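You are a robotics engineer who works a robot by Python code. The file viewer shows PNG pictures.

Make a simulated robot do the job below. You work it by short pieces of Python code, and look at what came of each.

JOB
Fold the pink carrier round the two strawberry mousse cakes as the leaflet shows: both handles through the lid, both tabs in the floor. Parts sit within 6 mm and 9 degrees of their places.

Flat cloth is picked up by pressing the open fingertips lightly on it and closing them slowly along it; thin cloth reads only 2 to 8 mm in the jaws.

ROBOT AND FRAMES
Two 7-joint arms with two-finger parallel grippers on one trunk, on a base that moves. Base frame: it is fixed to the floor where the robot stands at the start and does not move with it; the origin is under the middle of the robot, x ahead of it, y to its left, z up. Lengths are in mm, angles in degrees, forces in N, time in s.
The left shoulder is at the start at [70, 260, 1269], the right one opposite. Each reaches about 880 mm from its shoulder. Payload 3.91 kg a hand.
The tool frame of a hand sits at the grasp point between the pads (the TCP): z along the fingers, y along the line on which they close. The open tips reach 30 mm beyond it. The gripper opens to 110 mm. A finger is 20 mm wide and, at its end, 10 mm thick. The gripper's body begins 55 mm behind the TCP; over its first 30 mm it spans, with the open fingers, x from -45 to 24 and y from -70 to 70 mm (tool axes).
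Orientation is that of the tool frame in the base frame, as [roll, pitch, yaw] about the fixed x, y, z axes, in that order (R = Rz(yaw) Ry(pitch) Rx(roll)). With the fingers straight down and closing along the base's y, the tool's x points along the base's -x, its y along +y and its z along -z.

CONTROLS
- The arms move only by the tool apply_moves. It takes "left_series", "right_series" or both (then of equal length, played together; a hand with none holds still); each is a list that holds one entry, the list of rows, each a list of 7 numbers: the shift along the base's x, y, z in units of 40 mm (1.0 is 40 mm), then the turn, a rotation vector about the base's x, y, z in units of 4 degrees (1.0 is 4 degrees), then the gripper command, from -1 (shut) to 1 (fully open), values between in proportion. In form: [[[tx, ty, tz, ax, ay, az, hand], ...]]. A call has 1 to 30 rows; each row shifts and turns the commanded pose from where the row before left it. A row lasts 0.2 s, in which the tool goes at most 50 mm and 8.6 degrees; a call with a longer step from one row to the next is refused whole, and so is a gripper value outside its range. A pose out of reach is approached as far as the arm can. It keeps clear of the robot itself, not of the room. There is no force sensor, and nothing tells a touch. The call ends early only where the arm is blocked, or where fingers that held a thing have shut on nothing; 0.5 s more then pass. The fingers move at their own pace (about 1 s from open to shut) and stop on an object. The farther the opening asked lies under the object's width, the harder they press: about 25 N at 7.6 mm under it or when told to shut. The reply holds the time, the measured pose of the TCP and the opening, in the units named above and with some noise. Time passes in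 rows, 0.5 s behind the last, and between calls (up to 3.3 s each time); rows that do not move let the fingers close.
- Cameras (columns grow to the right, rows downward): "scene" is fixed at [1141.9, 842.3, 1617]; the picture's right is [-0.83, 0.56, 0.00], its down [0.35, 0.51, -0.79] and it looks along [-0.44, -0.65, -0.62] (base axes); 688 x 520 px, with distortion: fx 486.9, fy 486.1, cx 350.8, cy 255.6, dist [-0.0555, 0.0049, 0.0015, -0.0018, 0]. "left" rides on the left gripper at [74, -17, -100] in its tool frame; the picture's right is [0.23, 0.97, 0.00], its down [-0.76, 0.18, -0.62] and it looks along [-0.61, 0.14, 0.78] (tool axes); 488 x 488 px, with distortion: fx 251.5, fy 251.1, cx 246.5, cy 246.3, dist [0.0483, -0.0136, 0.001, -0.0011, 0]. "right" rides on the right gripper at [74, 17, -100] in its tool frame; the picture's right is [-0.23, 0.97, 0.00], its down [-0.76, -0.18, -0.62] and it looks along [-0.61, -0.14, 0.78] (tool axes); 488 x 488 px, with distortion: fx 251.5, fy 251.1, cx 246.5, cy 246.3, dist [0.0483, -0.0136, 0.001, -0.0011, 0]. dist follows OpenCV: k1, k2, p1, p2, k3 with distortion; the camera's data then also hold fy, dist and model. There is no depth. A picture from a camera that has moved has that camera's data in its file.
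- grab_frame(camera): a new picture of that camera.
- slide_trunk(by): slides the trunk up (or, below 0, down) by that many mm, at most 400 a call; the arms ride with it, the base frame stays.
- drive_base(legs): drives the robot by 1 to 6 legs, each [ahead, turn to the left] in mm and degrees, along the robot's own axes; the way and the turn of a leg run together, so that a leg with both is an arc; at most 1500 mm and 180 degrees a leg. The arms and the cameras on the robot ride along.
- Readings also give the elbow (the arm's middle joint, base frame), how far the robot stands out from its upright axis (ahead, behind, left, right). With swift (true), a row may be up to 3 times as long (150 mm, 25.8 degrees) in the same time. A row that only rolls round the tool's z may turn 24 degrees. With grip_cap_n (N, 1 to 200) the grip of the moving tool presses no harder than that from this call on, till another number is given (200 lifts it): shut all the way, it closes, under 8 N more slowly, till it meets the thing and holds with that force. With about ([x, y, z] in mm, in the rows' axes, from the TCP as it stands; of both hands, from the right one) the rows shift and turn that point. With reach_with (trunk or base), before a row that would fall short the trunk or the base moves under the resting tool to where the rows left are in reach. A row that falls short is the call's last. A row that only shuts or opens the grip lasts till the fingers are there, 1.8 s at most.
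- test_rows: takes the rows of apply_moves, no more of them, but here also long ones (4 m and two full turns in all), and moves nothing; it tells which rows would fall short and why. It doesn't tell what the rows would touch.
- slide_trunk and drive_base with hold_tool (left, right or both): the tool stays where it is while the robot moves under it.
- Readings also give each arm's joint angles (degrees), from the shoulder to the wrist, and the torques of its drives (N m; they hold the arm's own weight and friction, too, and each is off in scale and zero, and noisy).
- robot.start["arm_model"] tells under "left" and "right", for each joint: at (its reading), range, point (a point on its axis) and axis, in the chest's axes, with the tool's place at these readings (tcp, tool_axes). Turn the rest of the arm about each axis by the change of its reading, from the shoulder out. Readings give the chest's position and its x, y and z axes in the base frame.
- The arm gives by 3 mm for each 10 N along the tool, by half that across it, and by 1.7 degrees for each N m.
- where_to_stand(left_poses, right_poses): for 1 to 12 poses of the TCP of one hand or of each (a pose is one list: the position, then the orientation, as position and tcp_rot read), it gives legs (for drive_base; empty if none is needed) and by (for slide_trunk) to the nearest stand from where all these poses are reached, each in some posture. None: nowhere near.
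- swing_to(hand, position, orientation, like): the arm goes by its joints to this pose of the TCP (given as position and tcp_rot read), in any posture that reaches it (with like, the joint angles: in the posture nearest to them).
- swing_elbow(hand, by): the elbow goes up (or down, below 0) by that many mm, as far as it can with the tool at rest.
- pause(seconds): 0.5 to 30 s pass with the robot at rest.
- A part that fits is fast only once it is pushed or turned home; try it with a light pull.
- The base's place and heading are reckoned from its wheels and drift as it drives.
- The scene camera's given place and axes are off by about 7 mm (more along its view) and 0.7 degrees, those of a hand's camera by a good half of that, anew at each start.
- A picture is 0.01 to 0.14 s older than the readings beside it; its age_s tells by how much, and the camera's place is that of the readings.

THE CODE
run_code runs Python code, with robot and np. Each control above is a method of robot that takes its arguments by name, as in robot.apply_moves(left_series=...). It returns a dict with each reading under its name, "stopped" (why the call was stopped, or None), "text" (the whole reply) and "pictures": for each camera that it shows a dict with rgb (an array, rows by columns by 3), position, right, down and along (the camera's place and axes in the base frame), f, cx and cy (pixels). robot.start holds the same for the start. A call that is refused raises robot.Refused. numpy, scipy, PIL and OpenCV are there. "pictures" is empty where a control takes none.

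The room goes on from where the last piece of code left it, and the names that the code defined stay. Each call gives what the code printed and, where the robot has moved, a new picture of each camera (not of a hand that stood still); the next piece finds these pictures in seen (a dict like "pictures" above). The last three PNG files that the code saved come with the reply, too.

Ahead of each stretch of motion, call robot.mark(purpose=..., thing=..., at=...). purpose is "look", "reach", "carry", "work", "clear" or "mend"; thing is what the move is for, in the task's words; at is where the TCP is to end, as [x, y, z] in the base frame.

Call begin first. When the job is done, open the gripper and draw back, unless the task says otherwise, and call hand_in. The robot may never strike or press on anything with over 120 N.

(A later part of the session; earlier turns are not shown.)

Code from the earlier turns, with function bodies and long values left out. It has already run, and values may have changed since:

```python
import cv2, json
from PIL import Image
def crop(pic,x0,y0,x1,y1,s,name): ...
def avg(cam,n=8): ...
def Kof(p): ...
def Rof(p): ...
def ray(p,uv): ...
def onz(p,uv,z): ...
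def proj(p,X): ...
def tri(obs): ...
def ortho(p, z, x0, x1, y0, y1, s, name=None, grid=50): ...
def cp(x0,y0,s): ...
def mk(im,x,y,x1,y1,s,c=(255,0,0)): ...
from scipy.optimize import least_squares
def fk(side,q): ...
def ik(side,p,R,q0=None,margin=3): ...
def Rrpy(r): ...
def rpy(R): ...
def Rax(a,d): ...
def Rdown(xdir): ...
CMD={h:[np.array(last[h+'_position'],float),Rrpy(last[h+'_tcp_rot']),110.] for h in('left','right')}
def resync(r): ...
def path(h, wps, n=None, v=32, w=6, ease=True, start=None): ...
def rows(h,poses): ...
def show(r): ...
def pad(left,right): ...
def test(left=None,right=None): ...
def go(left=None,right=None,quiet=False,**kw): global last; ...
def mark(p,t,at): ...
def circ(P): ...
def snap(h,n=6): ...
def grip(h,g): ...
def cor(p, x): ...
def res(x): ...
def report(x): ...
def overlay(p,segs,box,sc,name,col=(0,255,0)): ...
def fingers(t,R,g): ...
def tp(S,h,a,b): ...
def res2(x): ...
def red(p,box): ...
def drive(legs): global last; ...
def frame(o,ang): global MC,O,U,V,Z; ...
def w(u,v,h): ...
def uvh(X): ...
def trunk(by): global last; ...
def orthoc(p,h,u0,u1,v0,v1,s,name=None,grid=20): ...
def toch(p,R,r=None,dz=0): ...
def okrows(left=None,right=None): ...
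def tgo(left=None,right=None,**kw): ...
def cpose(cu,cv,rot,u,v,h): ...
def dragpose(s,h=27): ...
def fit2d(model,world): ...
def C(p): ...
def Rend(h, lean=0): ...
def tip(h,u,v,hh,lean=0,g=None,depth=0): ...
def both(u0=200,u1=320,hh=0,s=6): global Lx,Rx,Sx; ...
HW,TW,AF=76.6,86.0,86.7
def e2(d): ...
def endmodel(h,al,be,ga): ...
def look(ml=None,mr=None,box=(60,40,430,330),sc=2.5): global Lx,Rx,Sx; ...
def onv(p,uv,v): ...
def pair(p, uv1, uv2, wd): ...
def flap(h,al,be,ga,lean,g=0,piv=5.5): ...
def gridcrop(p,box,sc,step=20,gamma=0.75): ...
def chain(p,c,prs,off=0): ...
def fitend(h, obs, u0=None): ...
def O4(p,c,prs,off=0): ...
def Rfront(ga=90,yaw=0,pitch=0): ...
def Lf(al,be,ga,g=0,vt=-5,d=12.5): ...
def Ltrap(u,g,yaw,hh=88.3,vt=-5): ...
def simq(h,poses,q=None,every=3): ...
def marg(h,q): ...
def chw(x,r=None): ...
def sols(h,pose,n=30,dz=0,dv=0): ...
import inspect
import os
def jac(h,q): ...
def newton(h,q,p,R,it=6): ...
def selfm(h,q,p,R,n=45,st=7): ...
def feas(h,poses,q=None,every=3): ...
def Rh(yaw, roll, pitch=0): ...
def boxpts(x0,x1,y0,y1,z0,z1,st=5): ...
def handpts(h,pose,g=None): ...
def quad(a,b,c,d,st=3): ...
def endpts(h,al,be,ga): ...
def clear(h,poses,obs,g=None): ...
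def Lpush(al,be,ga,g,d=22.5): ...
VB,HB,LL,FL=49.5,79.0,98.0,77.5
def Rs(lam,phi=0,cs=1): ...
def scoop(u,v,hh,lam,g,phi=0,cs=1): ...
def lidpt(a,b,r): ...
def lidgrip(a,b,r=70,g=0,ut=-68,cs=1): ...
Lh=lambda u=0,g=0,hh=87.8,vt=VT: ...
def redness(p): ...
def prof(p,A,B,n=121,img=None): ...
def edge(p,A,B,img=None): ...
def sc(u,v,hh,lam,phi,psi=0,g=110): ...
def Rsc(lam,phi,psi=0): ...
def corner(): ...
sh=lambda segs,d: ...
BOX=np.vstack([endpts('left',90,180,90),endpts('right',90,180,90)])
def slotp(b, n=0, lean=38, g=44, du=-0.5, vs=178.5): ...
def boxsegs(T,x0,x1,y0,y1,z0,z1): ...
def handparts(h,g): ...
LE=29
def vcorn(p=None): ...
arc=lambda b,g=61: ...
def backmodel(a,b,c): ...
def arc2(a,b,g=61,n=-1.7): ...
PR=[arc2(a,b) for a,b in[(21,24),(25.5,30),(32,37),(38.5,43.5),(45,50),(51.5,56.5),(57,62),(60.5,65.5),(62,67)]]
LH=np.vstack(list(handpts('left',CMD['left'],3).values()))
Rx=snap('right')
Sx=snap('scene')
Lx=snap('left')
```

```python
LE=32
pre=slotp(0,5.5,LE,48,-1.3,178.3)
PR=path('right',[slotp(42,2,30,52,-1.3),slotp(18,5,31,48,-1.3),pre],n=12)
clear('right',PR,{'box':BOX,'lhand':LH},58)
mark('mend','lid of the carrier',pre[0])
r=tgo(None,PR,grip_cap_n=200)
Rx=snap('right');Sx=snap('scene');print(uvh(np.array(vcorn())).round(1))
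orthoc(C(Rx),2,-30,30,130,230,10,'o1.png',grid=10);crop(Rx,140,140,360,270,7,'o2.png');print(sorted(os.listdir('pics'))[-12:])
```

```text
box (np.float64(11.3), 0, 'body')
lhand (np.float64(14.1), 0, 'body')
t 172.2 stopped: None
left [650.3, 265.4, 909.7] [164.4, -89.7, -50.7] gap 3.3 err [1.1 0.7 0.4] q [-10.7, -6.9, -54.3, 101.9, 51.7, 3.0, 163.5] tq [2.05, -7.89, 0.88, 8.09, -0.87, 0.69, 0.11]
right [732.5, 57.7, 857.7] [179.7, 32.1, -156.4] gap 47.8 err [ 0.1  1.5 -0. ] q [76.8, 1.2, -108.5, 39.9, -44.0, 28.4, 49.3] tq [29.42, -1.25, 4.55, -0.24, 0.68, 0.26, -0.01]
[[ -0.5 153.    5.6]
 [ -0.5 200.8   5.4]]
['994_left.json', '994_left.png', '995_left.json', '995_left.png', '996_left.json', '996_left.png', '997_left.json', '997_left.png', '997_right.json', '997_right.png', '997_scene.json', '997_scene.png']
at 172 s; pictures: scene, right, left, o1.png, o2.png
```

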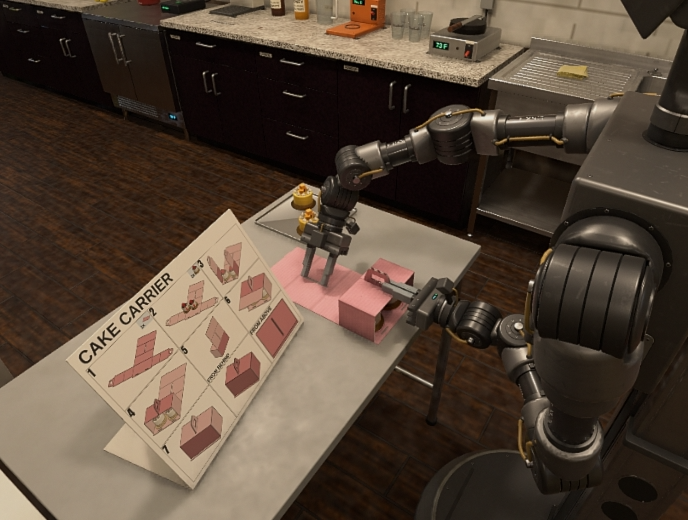

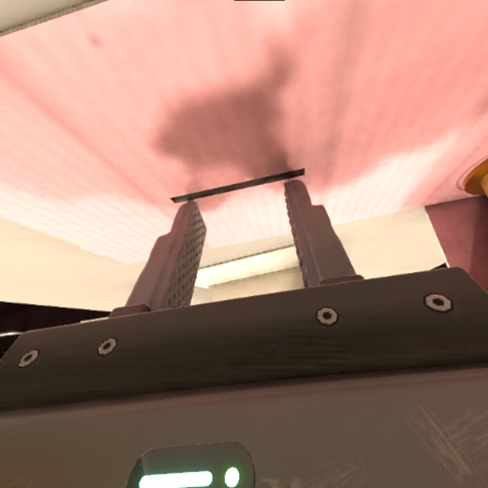

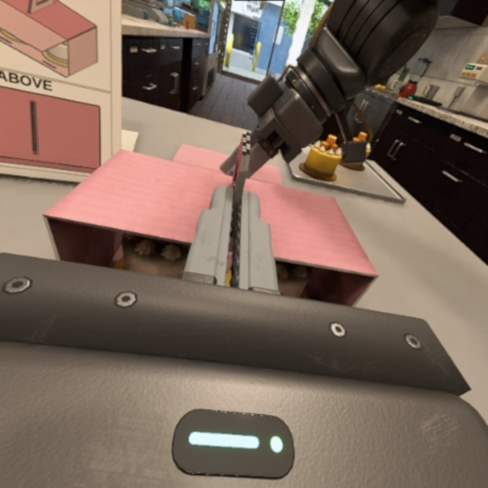

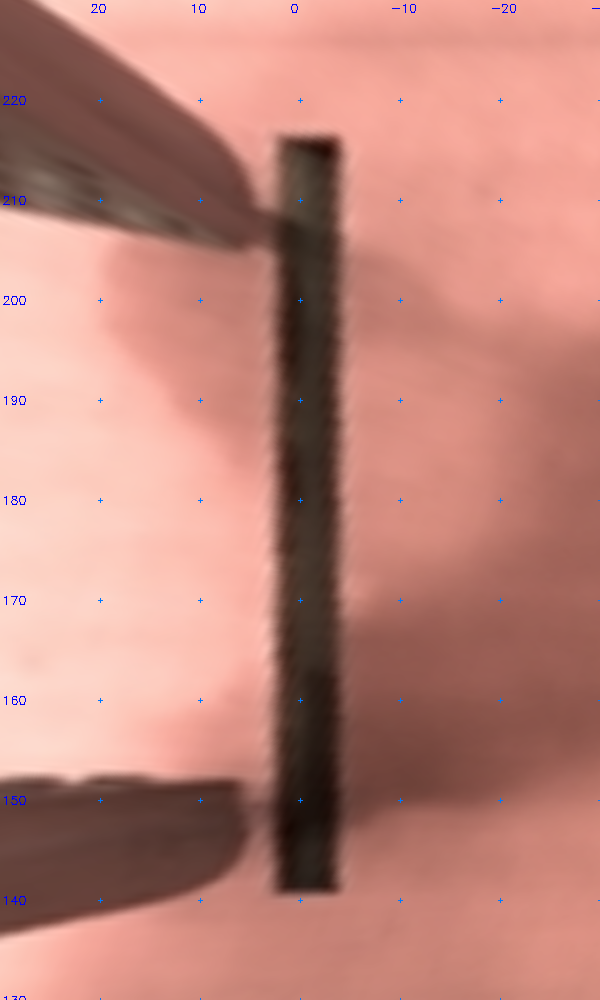

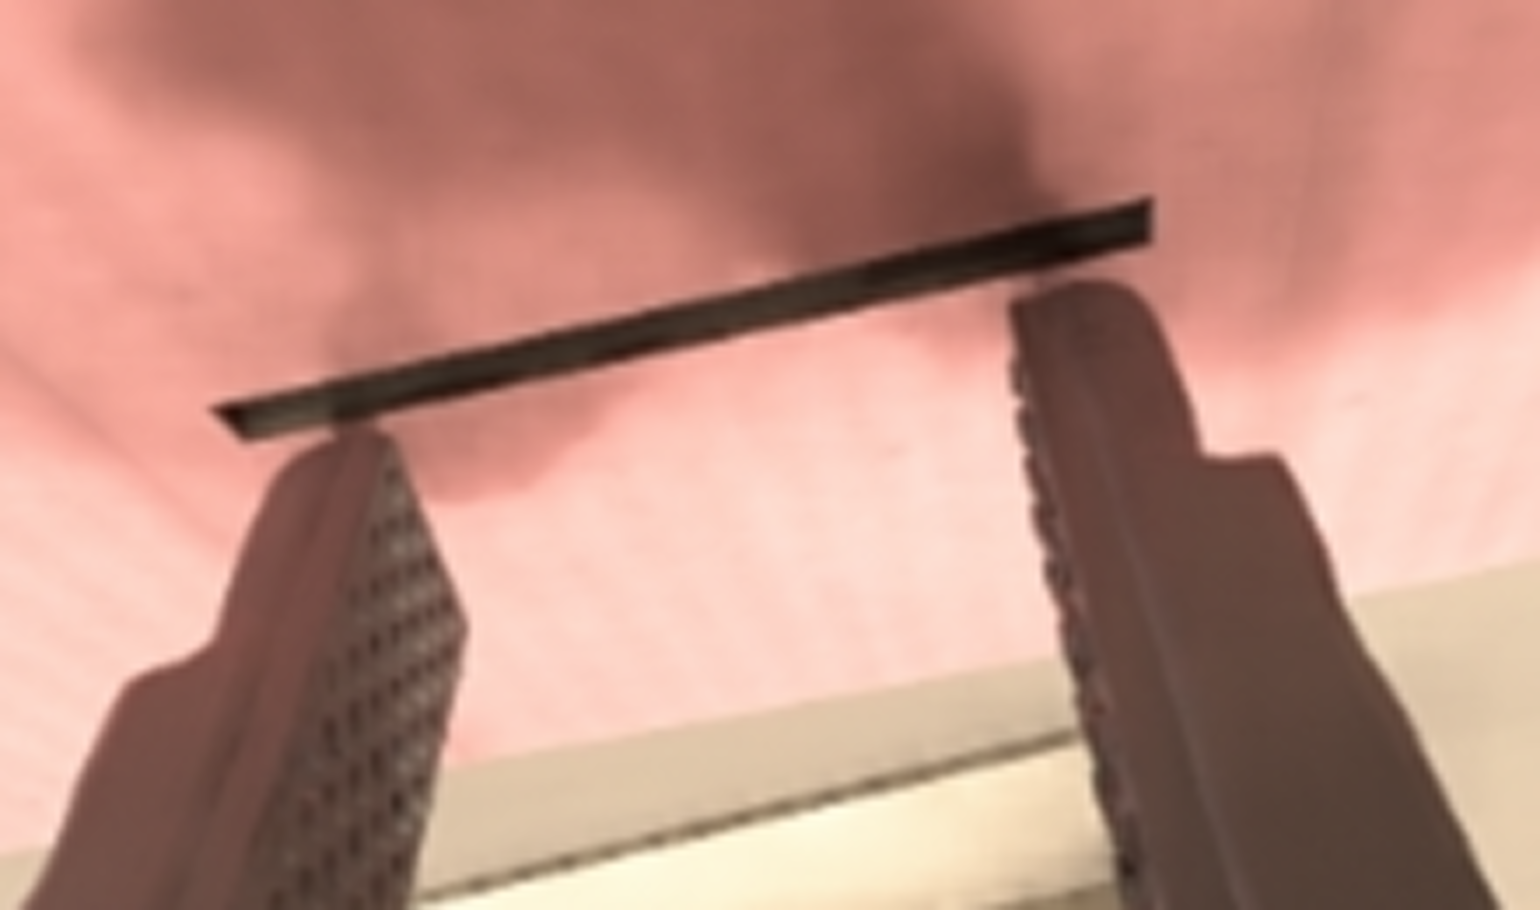

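```python
DU=-1.5
PR=[slotp(0,1,LE,48,DU,178.6),slotp(0,-2.7,LE,48,DU,178.8),slotp(0,-2.8,LE,51.5,DU,178.8)]
r=tgo(None,PR)
Rx=snap('right');print(uvh(np.array(vcorn())).round(1));R1=Rx
a=orthoc(C(Rx),0,-30,30,130,230,10,None,grid=10)
r=tgo(None,[slotp(0,-2.7,LE,56,DU,178.8),slotp(0,-2.6,LE,66,DU,178.8)])
Rx=snap('right');print(uvh(np.array(vcorn())).round(1));R2=Rx
Image.fromarray(np.hstack([a,orthoc(C(Rx),0,-30,30,130,230,10,None,grid=10)])).save('o1.png');crop(Rx,140,140,360,270,7,'o2.png')
```

```text
t 173.1 stopped: None
left [649.8, 265.4, 910.0] [169.6, -89.8, -55.9] gap 3.3 err [0.6 0.7 0.7] q [-10.7, -6.9, -54.3, 101.9, 51.7, 3.0, 163.5] tq [0.85, -8.48, 0.91, 8.51, -0.66, 0.52, 0.03]
right [732.0, 58.0, 851.6] [179.9, 32.1, -156.4] gap 51.6 err [-0.4  2.3  2.2] q [76.1, 0.3, -109.4, 37.7, -43.4, 29.4, 48.7] tq [28.06, -0.41, 4.84, -0.33, 0.8, 0.03, -0.03]
[[ -0.7 150.7  -0.6]
 [ -0.9 202.3  -0.7]]
t 178.5 stopped: None
left [649.8, 265.8, 910.0] [166.8, -89.7, -53.0] gap 3.2 err [0.6 1.1 0.7] q [-10.7, -6.9, -54.3, 101.9, 51.7, 3.0, 163.5] tq [1.79, -8.51, 1.19, 8.32, -0.74, 0.67, 0.05]
right [732.2, 57.6, 851.5] [-180.0, 32.1, -156.2] gap 57.9 err [-0.2  1.9  1.9] q [76.0, 0.4, -109.3, 37.9, -43.3, 29.2, 48.7] tq [28.17, -0.36, 4.64, -0.69, 0.7, 0.04, -0.02]
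[[ -0.8 148.   -0.7]
 [ -0.9 205.9  -0.7]]
at 179 s; pictures: scene, right, o1.png, o2.png
```

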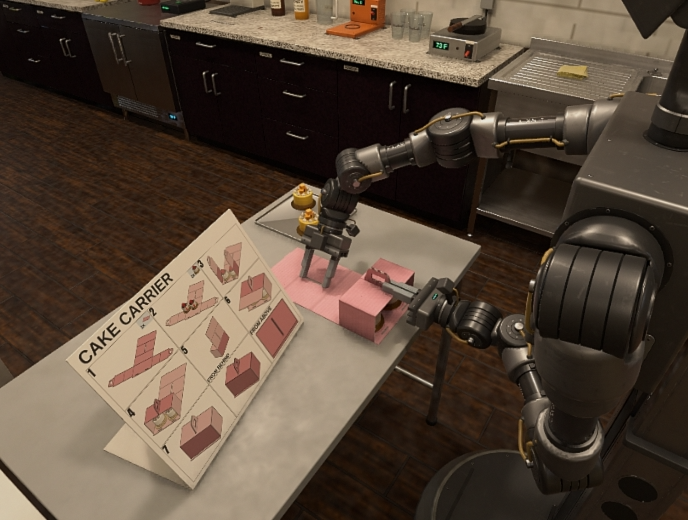

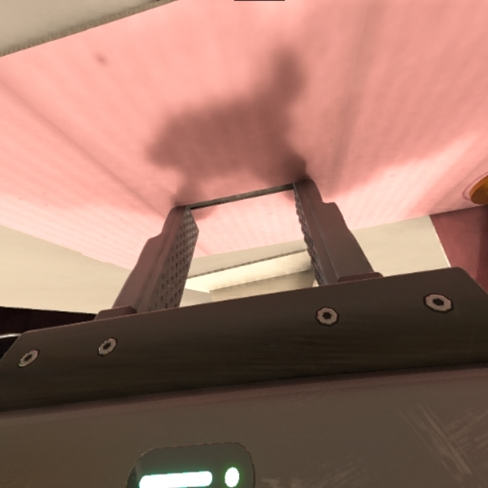

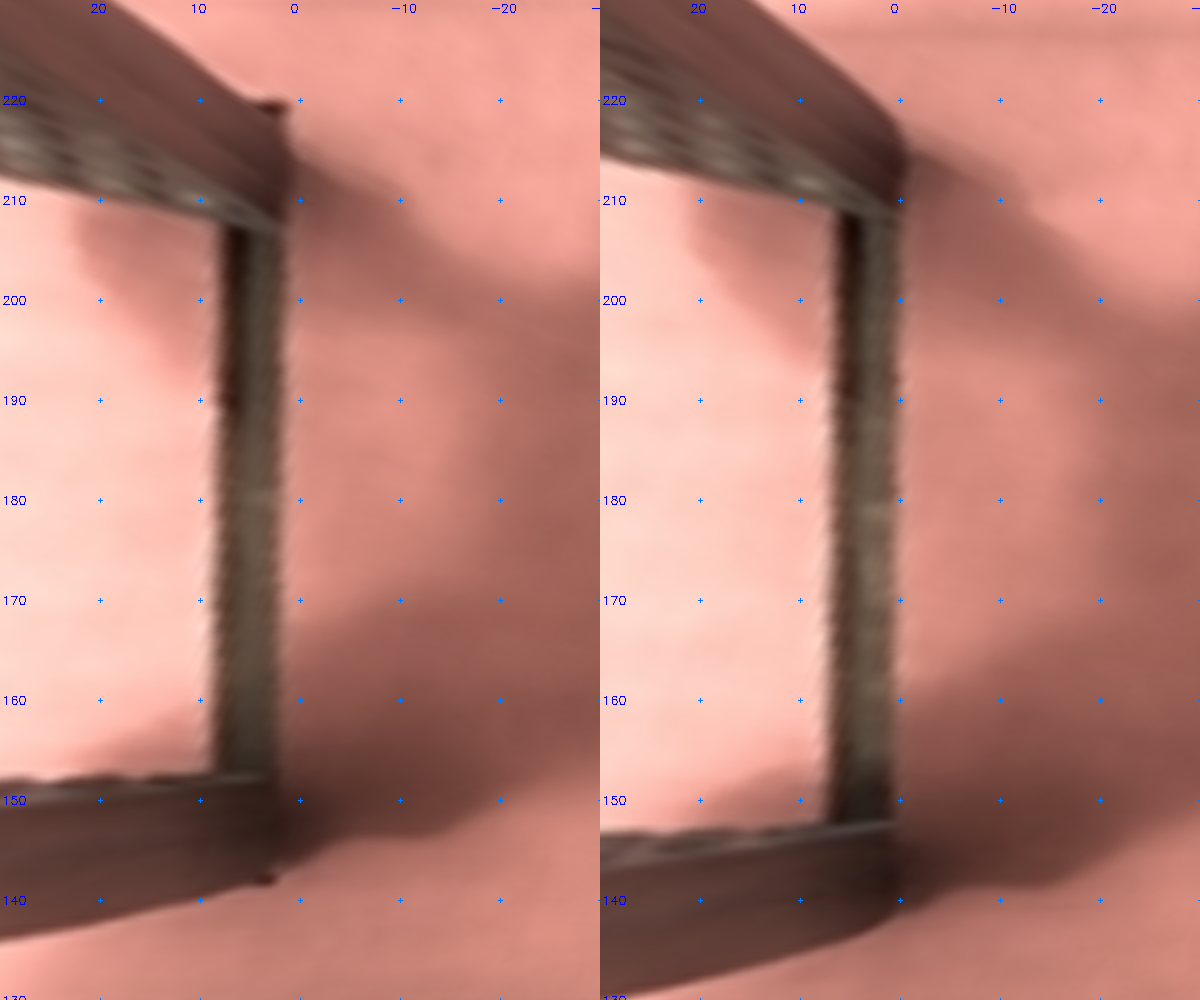

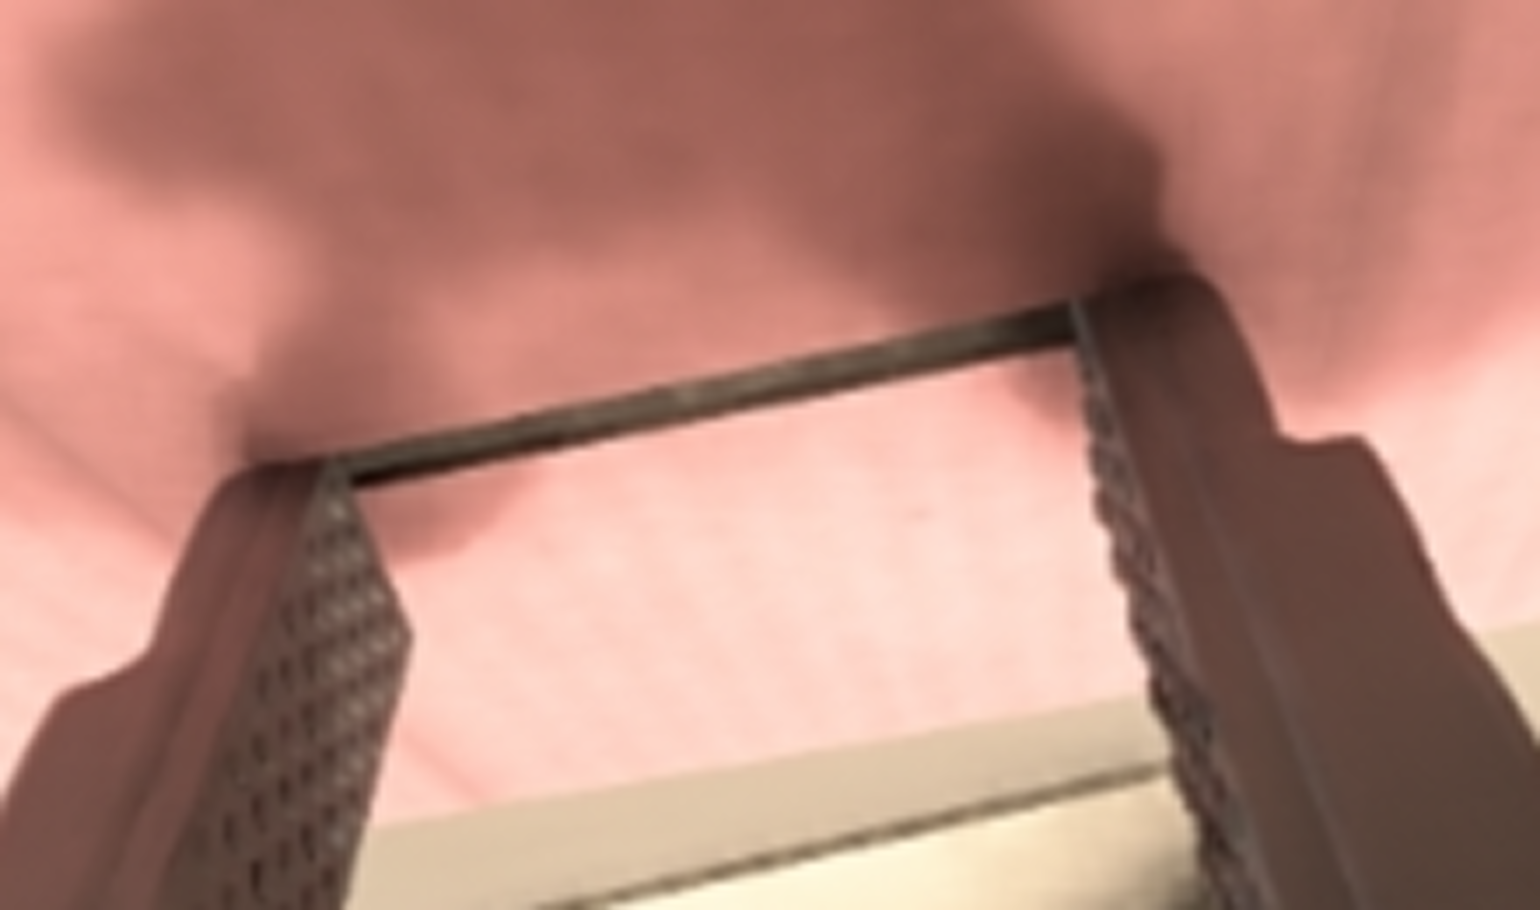

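```python
import json,glob
fs=sorted(glob.glob('pics/*_right.json'),key=lambda s:int(s.split('/')[1].split('_')[0]))
print(open(fs[-1]).read()[:700]);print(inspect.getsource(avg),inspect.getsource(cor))
for f in fs[-66:]:
    j=json.load(open(f));print(f[5:9],uvh(j['position']).round(1),end='; ')
```

```text
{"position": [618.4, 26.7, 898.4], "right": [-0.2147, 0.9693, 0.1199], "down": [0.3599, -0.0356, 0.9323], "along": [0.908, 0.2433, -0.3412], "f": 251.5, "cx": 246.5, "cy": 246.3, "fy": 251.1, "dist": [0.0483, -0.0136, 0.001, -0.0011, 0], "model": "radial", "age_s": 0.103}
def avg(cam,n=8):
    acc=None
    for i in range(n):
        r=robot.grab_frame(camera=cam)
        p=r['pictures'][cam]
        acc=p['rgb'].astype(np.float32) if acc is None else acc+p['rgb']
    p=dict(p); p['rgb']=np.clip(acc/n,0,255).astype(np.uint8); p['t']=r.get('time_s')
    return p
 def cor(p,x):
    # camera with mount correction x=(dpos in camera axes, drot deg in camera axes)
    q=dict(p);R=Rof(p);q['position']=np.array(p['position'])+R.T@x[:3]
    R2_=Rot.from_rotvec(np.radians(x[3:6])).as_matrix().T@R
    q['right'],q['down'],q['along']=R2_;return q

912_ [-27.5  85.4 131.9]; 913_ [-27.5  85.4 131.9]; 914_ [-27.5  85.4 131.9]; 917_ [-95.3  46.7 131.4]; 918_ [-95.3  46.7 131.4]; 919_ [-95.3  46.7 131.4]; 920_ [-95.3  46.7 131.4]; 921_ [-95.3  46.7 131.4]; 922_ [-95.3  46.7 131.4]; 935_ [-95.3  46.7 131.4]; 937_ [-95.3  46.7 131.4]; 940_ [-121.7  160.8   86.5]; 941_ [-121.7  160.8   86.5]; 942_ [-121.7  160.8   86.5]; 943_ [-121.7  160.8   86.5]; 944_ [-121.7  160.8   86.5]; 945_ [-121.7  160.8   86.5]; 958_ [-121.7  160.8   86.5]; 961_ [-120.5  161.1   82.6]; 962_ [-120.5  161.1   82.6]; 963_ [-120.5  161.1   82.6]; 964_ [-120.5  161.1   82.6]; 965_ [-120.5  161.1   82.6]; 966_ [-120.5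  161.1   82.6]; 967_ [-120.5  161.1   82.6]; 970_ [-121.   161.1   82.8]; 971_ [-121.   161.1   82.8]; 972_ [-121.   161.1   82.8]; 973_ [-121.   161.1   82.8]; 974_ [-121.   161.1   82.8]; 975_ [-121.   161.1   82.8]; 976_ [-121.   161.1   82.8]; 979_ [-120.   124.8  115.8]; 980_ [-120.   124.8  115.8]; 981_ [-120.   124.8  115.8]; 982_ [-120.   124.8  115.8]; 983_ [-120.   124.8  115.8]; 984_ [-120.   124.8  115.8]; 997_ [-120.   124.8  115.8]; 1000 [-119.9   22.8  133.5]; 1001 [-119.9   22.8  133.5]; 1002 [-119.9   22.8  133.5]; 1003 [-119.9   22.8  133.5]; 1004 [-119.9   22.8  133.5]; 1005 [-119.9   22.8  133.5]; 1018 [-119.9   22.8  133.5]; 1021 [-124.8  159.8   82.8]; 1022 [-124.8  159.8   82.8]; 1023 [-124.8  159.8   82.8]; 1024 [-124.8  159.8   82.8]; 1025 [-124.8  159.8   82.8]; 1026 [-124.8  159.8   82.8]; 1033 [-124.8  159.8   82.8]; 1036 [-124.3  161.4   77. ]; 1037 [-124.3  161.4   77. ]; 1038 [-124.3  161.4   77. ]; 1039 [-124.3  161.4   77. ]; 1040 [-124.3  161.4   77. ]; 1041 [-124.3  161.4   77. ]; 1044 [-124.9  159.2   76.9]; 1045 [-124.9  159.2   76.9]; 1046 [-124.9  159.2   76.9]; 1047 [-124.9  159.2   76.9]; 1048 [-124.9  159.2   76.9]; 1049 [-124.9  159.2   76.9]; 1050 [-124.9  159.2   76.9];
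at 179 s; pictures: none, as the robot has not moved
```

```python
def loadavg(a,b,cam='right'):
    ims=[np.array(Image.open(f'pics/{i}_{cam}.png').convert('RGB')).astype(float) for i in range(a,b+1) if os.path.exists(f'pics/{i}_{cam}.png')]
    p=dict(R2);p['rgb']=np.mean(ims,0).astype(np.uint8);return p   # camera data of R2: a frame fixed to the hand
Tref=R2['tcp'];cam0=uvh(C(R2)['position']);cref=np.mean([uvh(Tref[0]+Tref[1]@np.array([10,0,30.]))],0)
for name,a,b in[('hover1',940,945),('in1',961,967),('spread1',970,976),('lift20',979,984),('hover2',1021,1026),('in2',1036,1041),('spread2',1044,1050)]:
    p=loadavg(a,b);E=[]
    y,X=prof(p,w(-15,178,0),w(15,178,0));uc=uvh(X[np.argmin(np.convolve(p['rgb'][...,0][tuple(proj(C(p),X)[:,::-1].round().astype(int).T)].astype(float)-255,np.ones(21),'same'))])[0]
    lum=p['rgb'].astype(float)[...,0]
    for u0,u1,vs,im in[(uc-100,uc-78,(198,204,210,216,222),None),(uc-8,uc+0.3,(160,168,176,184,192),lum),(uc+1.2,uc+8,(160,168,176,184,192),lum),(uc+60,uc+125,(165,172,179,186,193),None)]:
        e=np.array([edge(p,w(u0,v,0),w(u1,v,0),im) for v in vs]);E.append((e[:,0].mean(),e[:,1].mean(),np.polyfit(e[:,1],e[:,0],1)[0]))
    sl=(E[1][2]+E[2][2])/2;us=np.array([e[0]+sl*(177-e[1]) for e in E])
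    def f(x):
        P=x[:2]+np.outer([-86.7,-3.15,3.15,86.7],e2(x[2]));return 150*(np.arctan2(cam0[2]-P[:,1],P[:,0]-cam0[0])-np.arctan2(cam0[2],us-cam0[0]))
    s=least_squares(f,[0,0,0]);d=cref[[0,2]]-s.x[:2]
    print(name,us.round(1),'roll %.1f corner rel. slot: u %.2f n %.2f'%(s.x[2],d@e2(s.x[2]),d@e2(s.x[2]+90)),s.fun.round(2))
```

```text
hover1 [-90.4  -8.2  -2.   92.4] roll 3.4 corner rel. slot: u -0.09 n 2.22 [-0.    0.11 -0.12  0.01]
in1 [-88.4  -1.1   5.5 107.3] roll 3.6 corner rel. slot: u -0.75 n -2.14 [-0.    0.12 -0.13  0.01]
spread1 [-88.4  -0.9   5.6 107.3] roll 3.5 corner rel. slot: u -0.67 n -2.33 [-0.    0.15 -0.16  0.01]
lift20 [-88.8  -2.4   4.7  88.8] roll -0.6 corner rel. slot: u 2.97 n -3.71 [ 0.   -0.19  0.2  -0.02]
hover2 [-89.7 -10.2  -4.2  76.7] roll 0.4 corner rel. slot: u 0.38 n 3.24 [-0.    0.01 -0.02  0.  ]
in2 [-85.5   0.7   7.2  98.6] roll 1.3 corner rel. slot: u -2.23 n -2.24 [-0.    0.07 -0.07  0.01]
spread2 [-85.3   0.6   7.   96.3] roll 0.9 corner rel. slot: u -2.14 n -2.20 [-0.    0.06 -0.06  0.01]
at 179 s; pictures: none, as the robot has not moved
```

```python
def depth(p0,roll=0.8):
    p=dict(R2);p['rgb']=p0['rgb'];E=[]
    y,X=prof(p,w(-15,178,0),w(15,178,0));uc=uvh(X[np.argmin(np.convolve(p['rgb'][...,0][tuple(proj(C(p),X)[:,::-1].round().astype(int).T)].astype(float)-255,np.ones(21),'same'))])[0]
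    lum=p['rgb'].astype(float)[...,0]
    for u0,u1,vs,im in[(uc-100,uc-78,(198,204,210,216,222),None),(uc-8,uc+0.3,(160,168,176,184,192),lum),(uc+1.2,uc+8,(160,168,176,184,192),lum)]:
        e=np.array([edge(p,w(u0,v,0),w(u1,v,0),im) for v in vs]);E.append((e[:,0].mean(),e[:,1].mean(),np.polyfit(e[:,1],e[:,0],1)[0]))
    sl=(E[1][2]+E[2][2])/2;us=np.array([e[0]+sl*(177-e[1]) for e in E])
    def f(x):
        P=x[:2]+np.outer([-86.7,-3.15,3.15],e2(roll));return 150*(np.arctan2(cam0[2]-P[:,1],P[:,0]-cam0[0])-np.arctan2(cam0[2],us-cam0[0]))
    s=least_squares(f,[0,0]);d=cref[[0,2]]-s.x[:2];print(us.round(1),'corner rel. slot: u %.2f n %.2f'%(d@e2(roll),d@e2(roll+90)),'yaw %.2f'%np.degrees(sl))
depth(loadavg(970,976),3.8);depth(loadavg(979,984),3.8);depth(R2)
DU=-0.2
r=tgo(None,[slotp(0,-2.8,LE,52,-1.3,178.8),slotp(0,-3.0,LE,52,-1.0,178.8),slotp(0,-3.4,LE,52,DU,178.8)])
Rx=snap('right');print(uvh(np.array(vcorn())).round(1));depth(Rx);crop(Rx,140,140,360,270,7,'o2.png')
```

```text
[-88.4  -0.9   5.6] corner rel. slot: u -0.93 n -2.15 yaw -0.57
[-88.8  -2.4   4.7] corner rel. slot: u -0.70 n -1.54 yaw 0.03
[-85.3   0.6   7. ] corner rel. slot: u -2.04 n -2.26 yaw -1.01
t 182.3 stopped: None
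left [649.5, 265.6, 910.1] [164.4, -89.9, -50.7] gap 3.3 err [0.3 0.9 0.8] q [-10.7, -6.9, -54.3, 101.9, 51.7, 3.1, 163.6] tq [1.79, -8.5, 1.17, 8.08, -0.71, 0.5, 0.08]
right [732.2, 57.7, 851.5] [-180.0, 32.0, -156.5] gap 53.4 err [-1.4  1.5  2.7] q [76.0, 0.3, -109.3, 37.8, -43.4, 29.1, 48.8] tq [26.07, -1.98, 4.45, -0.61, 0.91, 0.11, -0.1]
[[ -0.7 150.2  -0.7]
 [ -1.  203.6  -0.7]]
[-85.4   0.6   7. ] corner rel. slot: u -2.01 n -2.29 yaw -0.89
at 182 s; pictures: scene, right, o2.png
```

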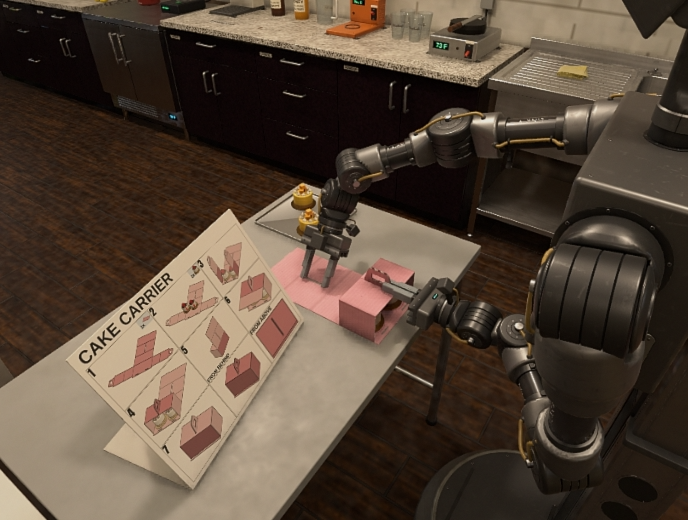

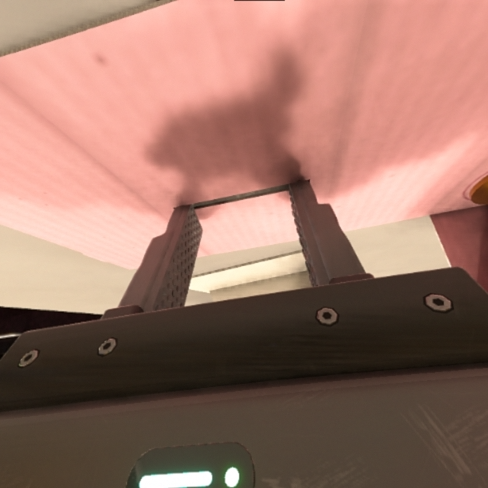

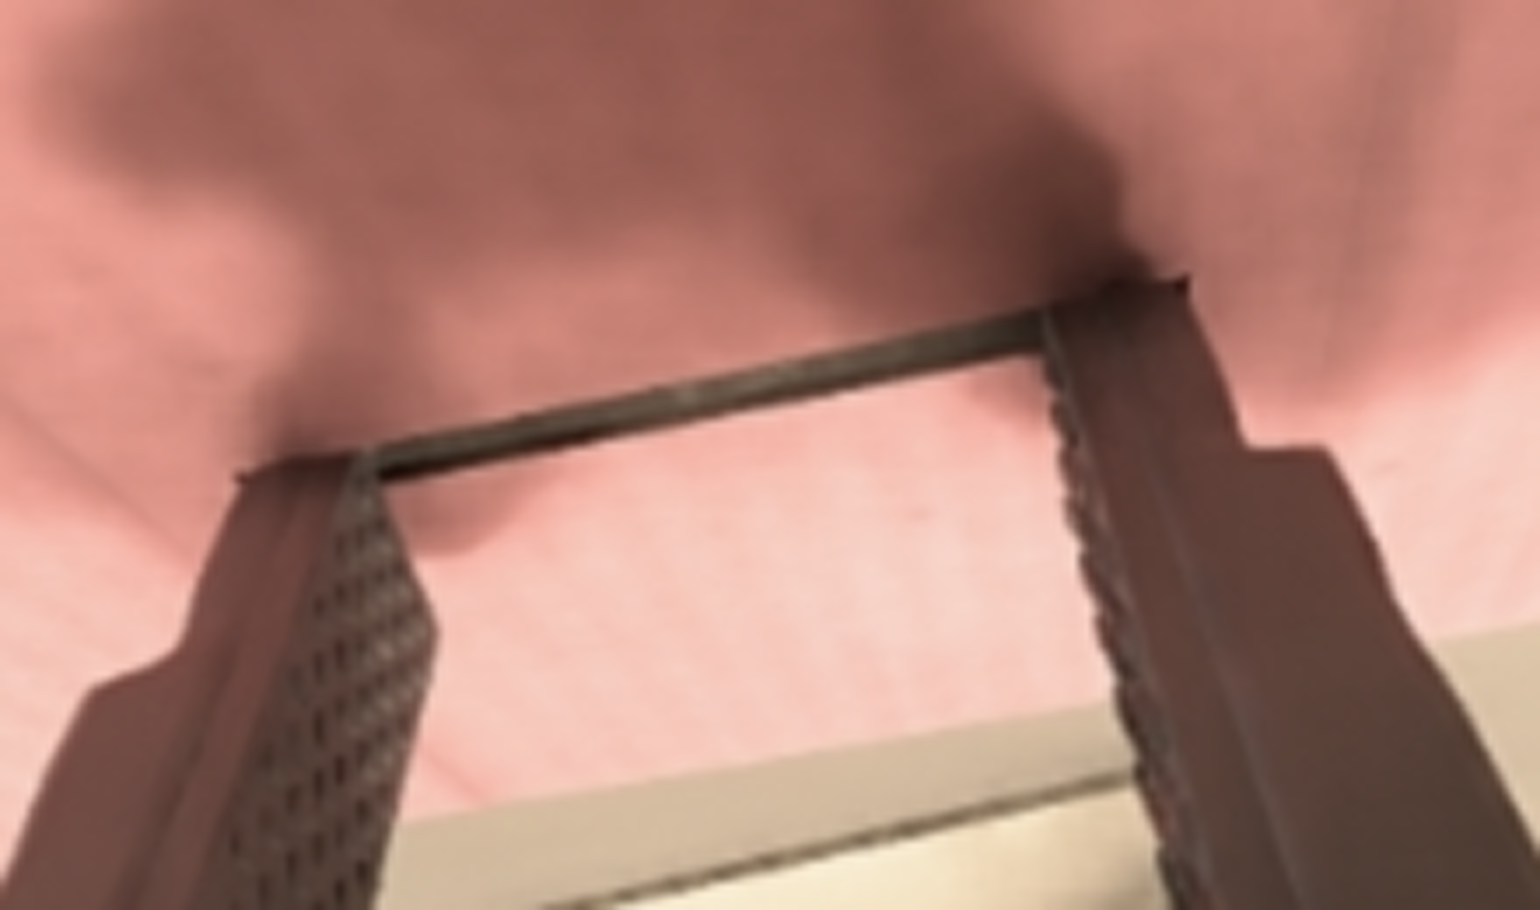

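```python
DU=0.5
r=tgo(None,[slotp(0,-0.9,LE,52,DU,178.3)])
Rx=snap('right');print(uvh(np.array(vcorn())).round(1));depth(Rx);crop(Rx,140,140,360,270,7,'o2.png')
```

```text
t 183.0 stopped: None
left [649.9, 265.6, 909.9] [153.9, -89.9, -40.1] gap 3.3 err [0.7 0.9 0.6] q [-10.7, -7.0, -54.3, 101.8, 51.8, 3.2, 163.5] tq [1.94, -8.3, 1.26, 7.9, -0.86, 0.44, 0.11]
right [733.5, 57.1, 851.5] [-180.0, 32.0, -156.4] gap 53.2 err [-0.5  0.2  0.2] q [76.1, 0.3, -109.1, 38.1, -43.4, 28.8, 48.8] tq [28.39, -2.39, 5.02, -0.58, 0.99, 0.54, -0.08]
[[ 2.000e-01  1.514e+02 -7.000e-01]
 [-0.000e+00  2.046e+02 -7.000e-01]]
[-86.4  -0.5   5.7] corner rel. slot: u -1.06 n -2.18 yaw -0.68
at 183 s; pictures: scene, left, o2.png
```

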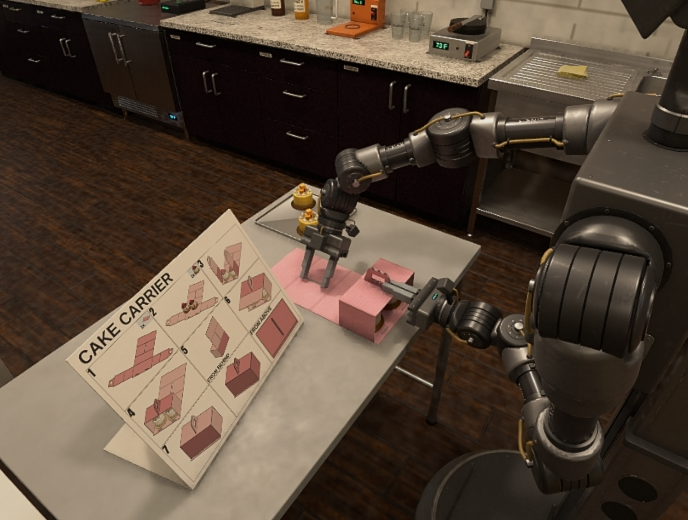

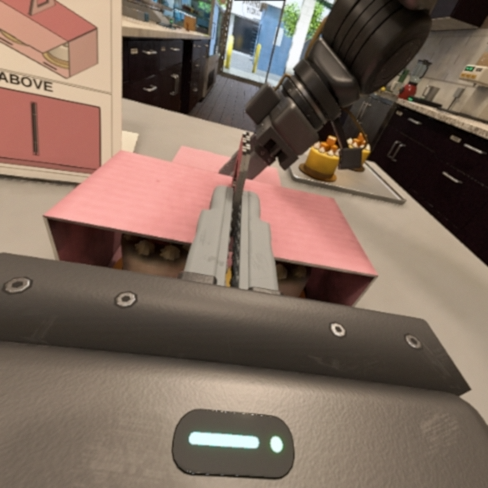

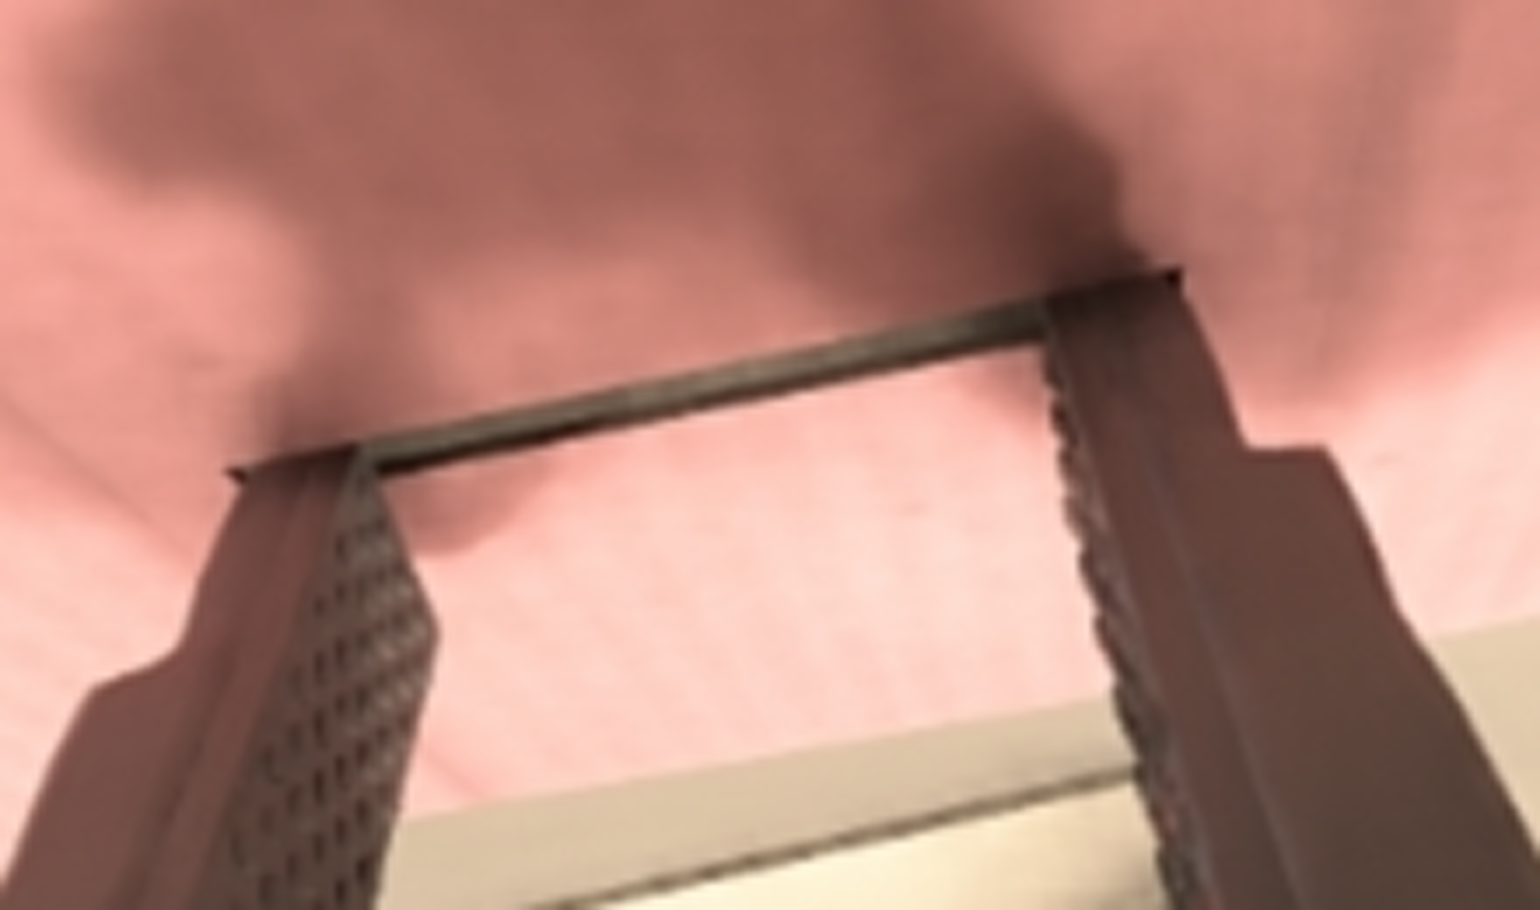

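```python
def arc2(a,b,g=61,n=-1.5):
    p,R,_=slotp(0,n,LE,g,0.2,177.5);Q=Rax(-U,b);K=lidpt(a,b,0)
    return [w(0,K[0],K[1]+0.4)+Q@(p-w(0,VB+HB,-0.8)),Q@R,g]
PR=[arc2(a,b) for a,b in[(2.5,5),(10.5,15),(22,27),(34,39),(46,51),(56,61),(61,66)]]
clear('right',PR,{'box':BOX,'lhand':LH},58)
print(robot.test_rows(right_series=[rows('right',PR)])['text'])
r=go(None,[slotp(0,-2.0,LE,58,0.2,178),slotp(0,-2.2,LE,61,0.2,177.8),slotp(0,-2.0,LE,61,0.2,177.5)],grip_cap_n=12)
Rx=snap('right');print(uvh(np.array(vcorn())).round(1));depth(Rx)
```

```text
box (np.float64(9.9), 6, 'body')
lhand (np.float64(13.5), 6, 'body')
every row is in reach
t 188.5 stopped: None
left [649.9, 265.6, 909.8] [150.6, -90.0, -36.7] gap 3.3 err [0.7 0.9 0.5] q [-10.7, -6.9, -54.3, 101.8, 51.7, 3.3, 163.6] tq [1.73, -8.33, 1.05, 8.14, -0.77, 0.55, 0.08]
right [733.5, 57.0, 851.5] [-179.9, 32.1, -156.2] gap 56.9 err [ 0.1 -0.5  1.3] q [76.0, 0.5, -109.0, 38.4, -43.3, 28.5, 48.8] tq [26.1, -1.27, 4.1, 0.56, 0.1, 0.74, 0.02]
[[ 2.000e-01  1.496e+02 -8.000e-01]
 [ 1.000e-01  2.065e+02 -7.000e-01]]
[-85.7  -0.6   5. ] corner rel. slot: u -2.19 n -1.21 yaw -2.36
at 189 s; pictures: scene, right, left
```

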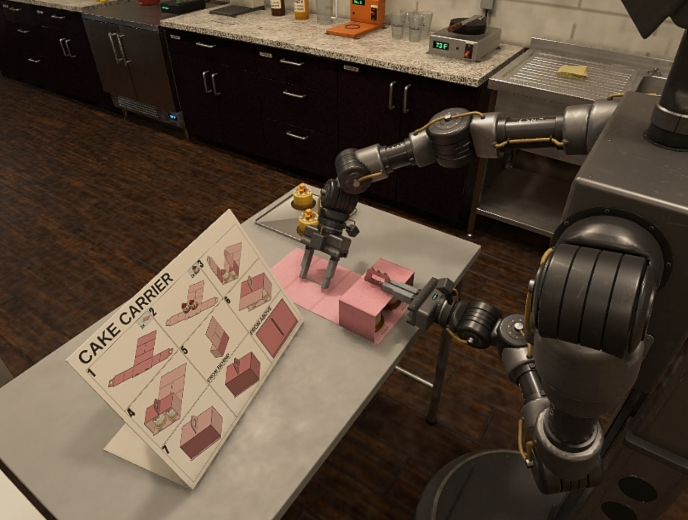

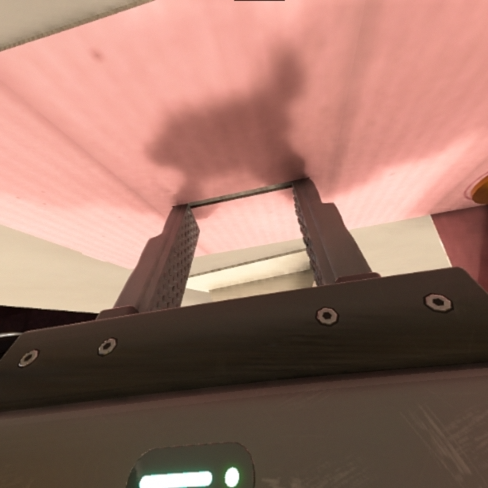

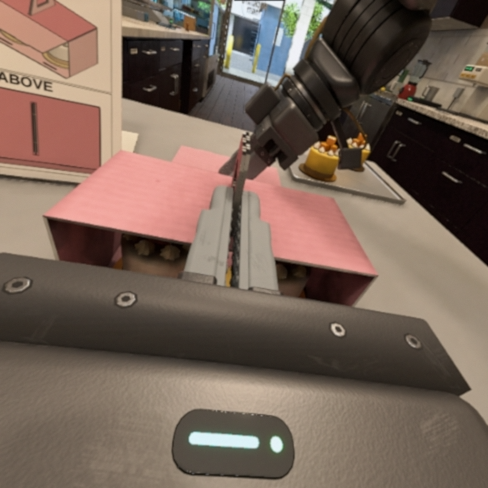

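```python
A=[loadavg(970,976),Rx]
Image.fromarray(np.vstack([cv2.resize(p['rgb'][165:225,160:330],None,fx=9,fy=9,interpolation=cv2.INTER_CUBIC) for p in A+[loadavg(979,984)]])).save('o2.png')
```

```text
at 189 s; pictures: o2.png
```

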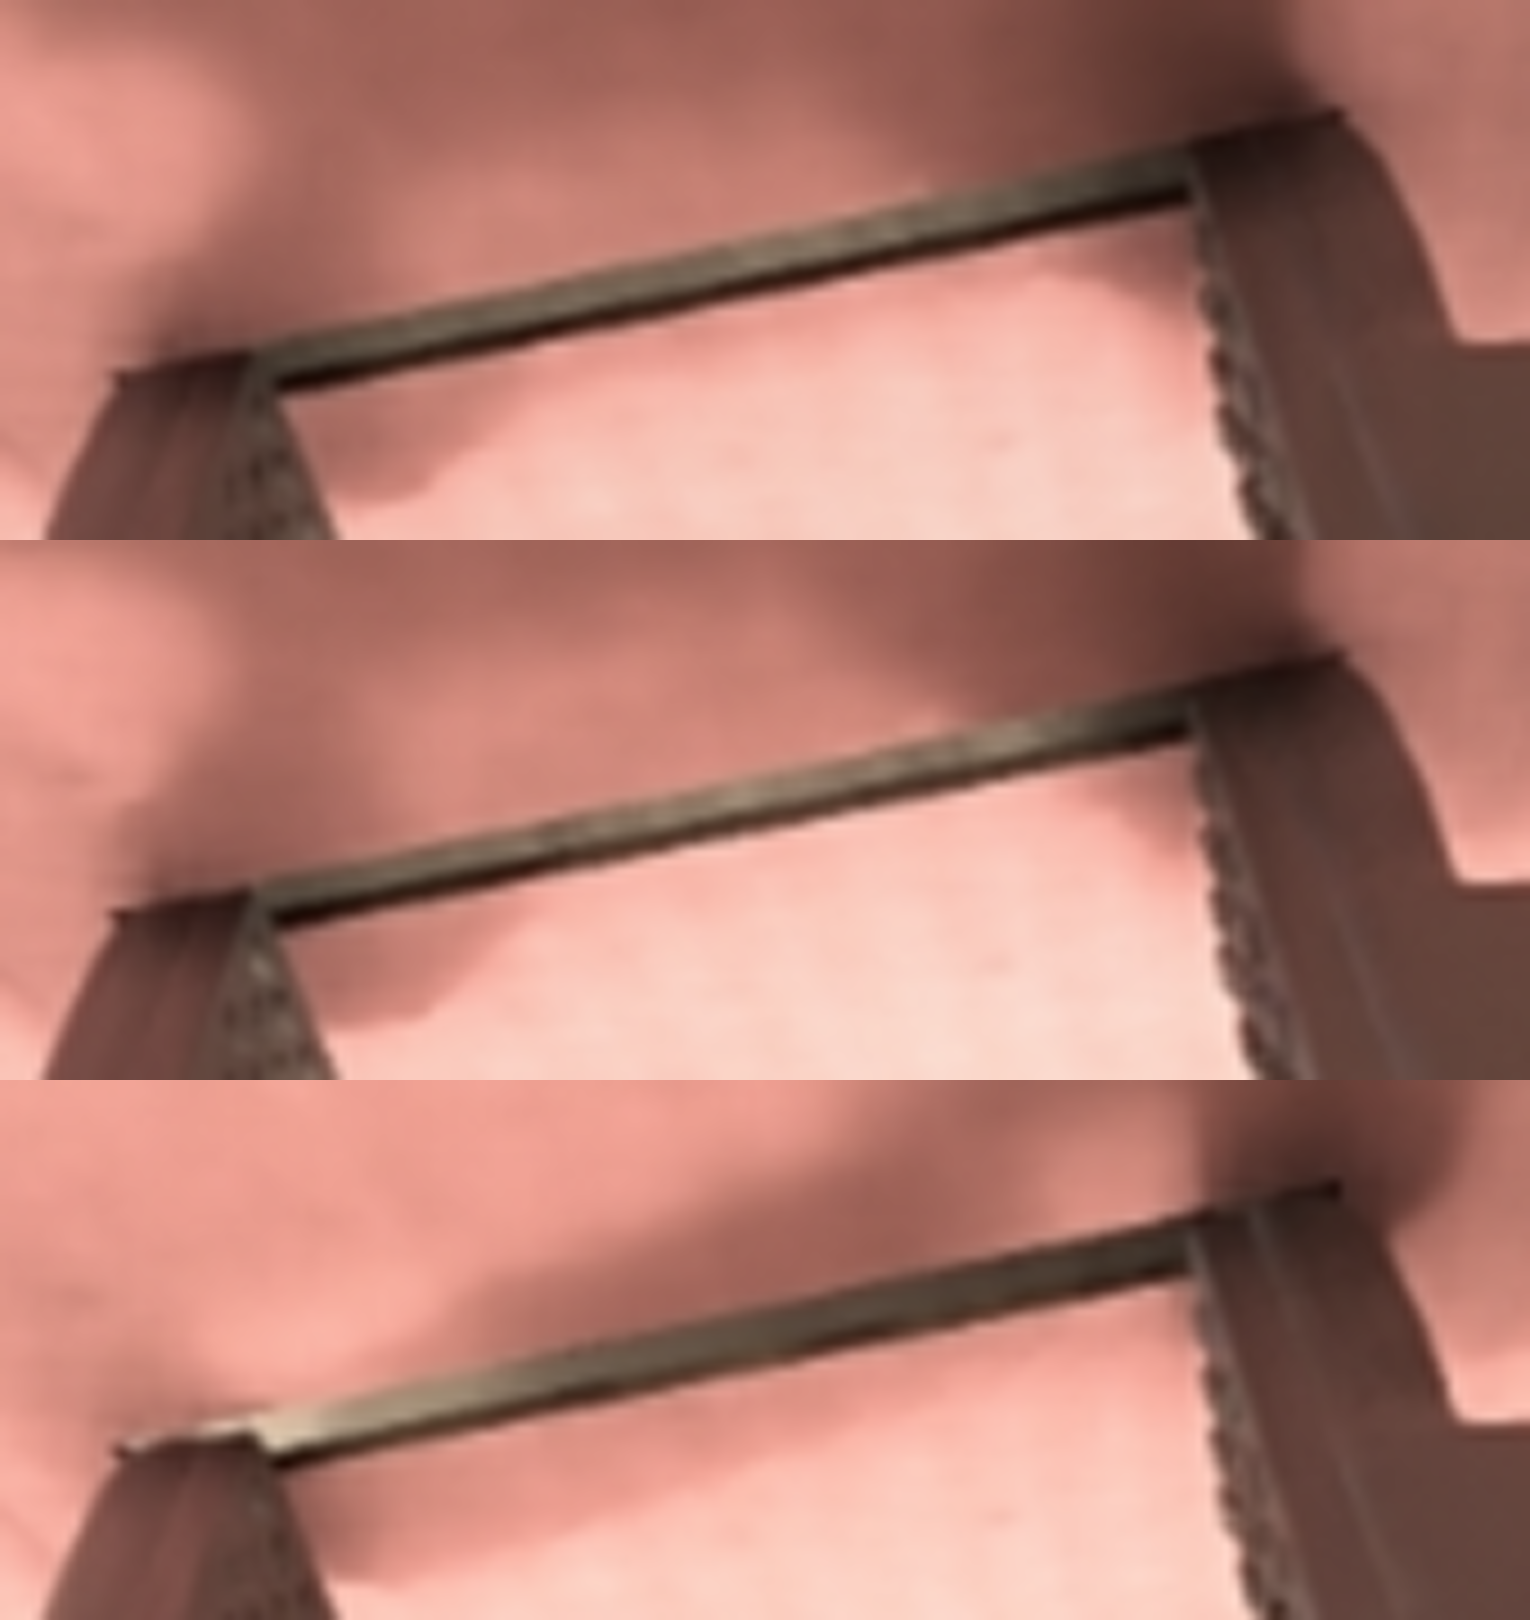

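```python
PR=[arc2(a,b) for a,b in[(2.5,5),(10,14.5),(21,26),(33,38),(45,50),(54,59),(58,63)]]
mark('work','back wall of the carrier',PR[-1][0])
r=go(None,PR,swift=True)
Rx=snap('right');Sx=snap('scene');Lx=snap('left')
overlay(C(Sx),backmodel(58,63,62)+endmodel('left',90,180,90),(250,150,480,370),5,'s.png');
```

```text
t 190.6 stopped: None
left [649.9, 265.5, 909.9] [158.1, -89.7, -44.4] gap 3.2 err [0.7 0.8 0.6] q [-10.7, -6.9, -54.3, 101.8, 51.7, 3.2, 163.7] tq [1.88, -8.17, 1.26, 8.38, -0.75, 0.51, 0.08]
right [696.1, 142.2, 945.9] [-113.4, 14.0, -127.1] gap 61.1 err [-0.6  1.8  0.5] q [69.9, 23.8, -117.2, 108.2, 26.7, -50.6, -1.9] tq [22.52, 0.42, 7.68, 2.89, 1.57, 0.31, -0.07]
at 191 s; pictures: scene, right, left, s.png
```

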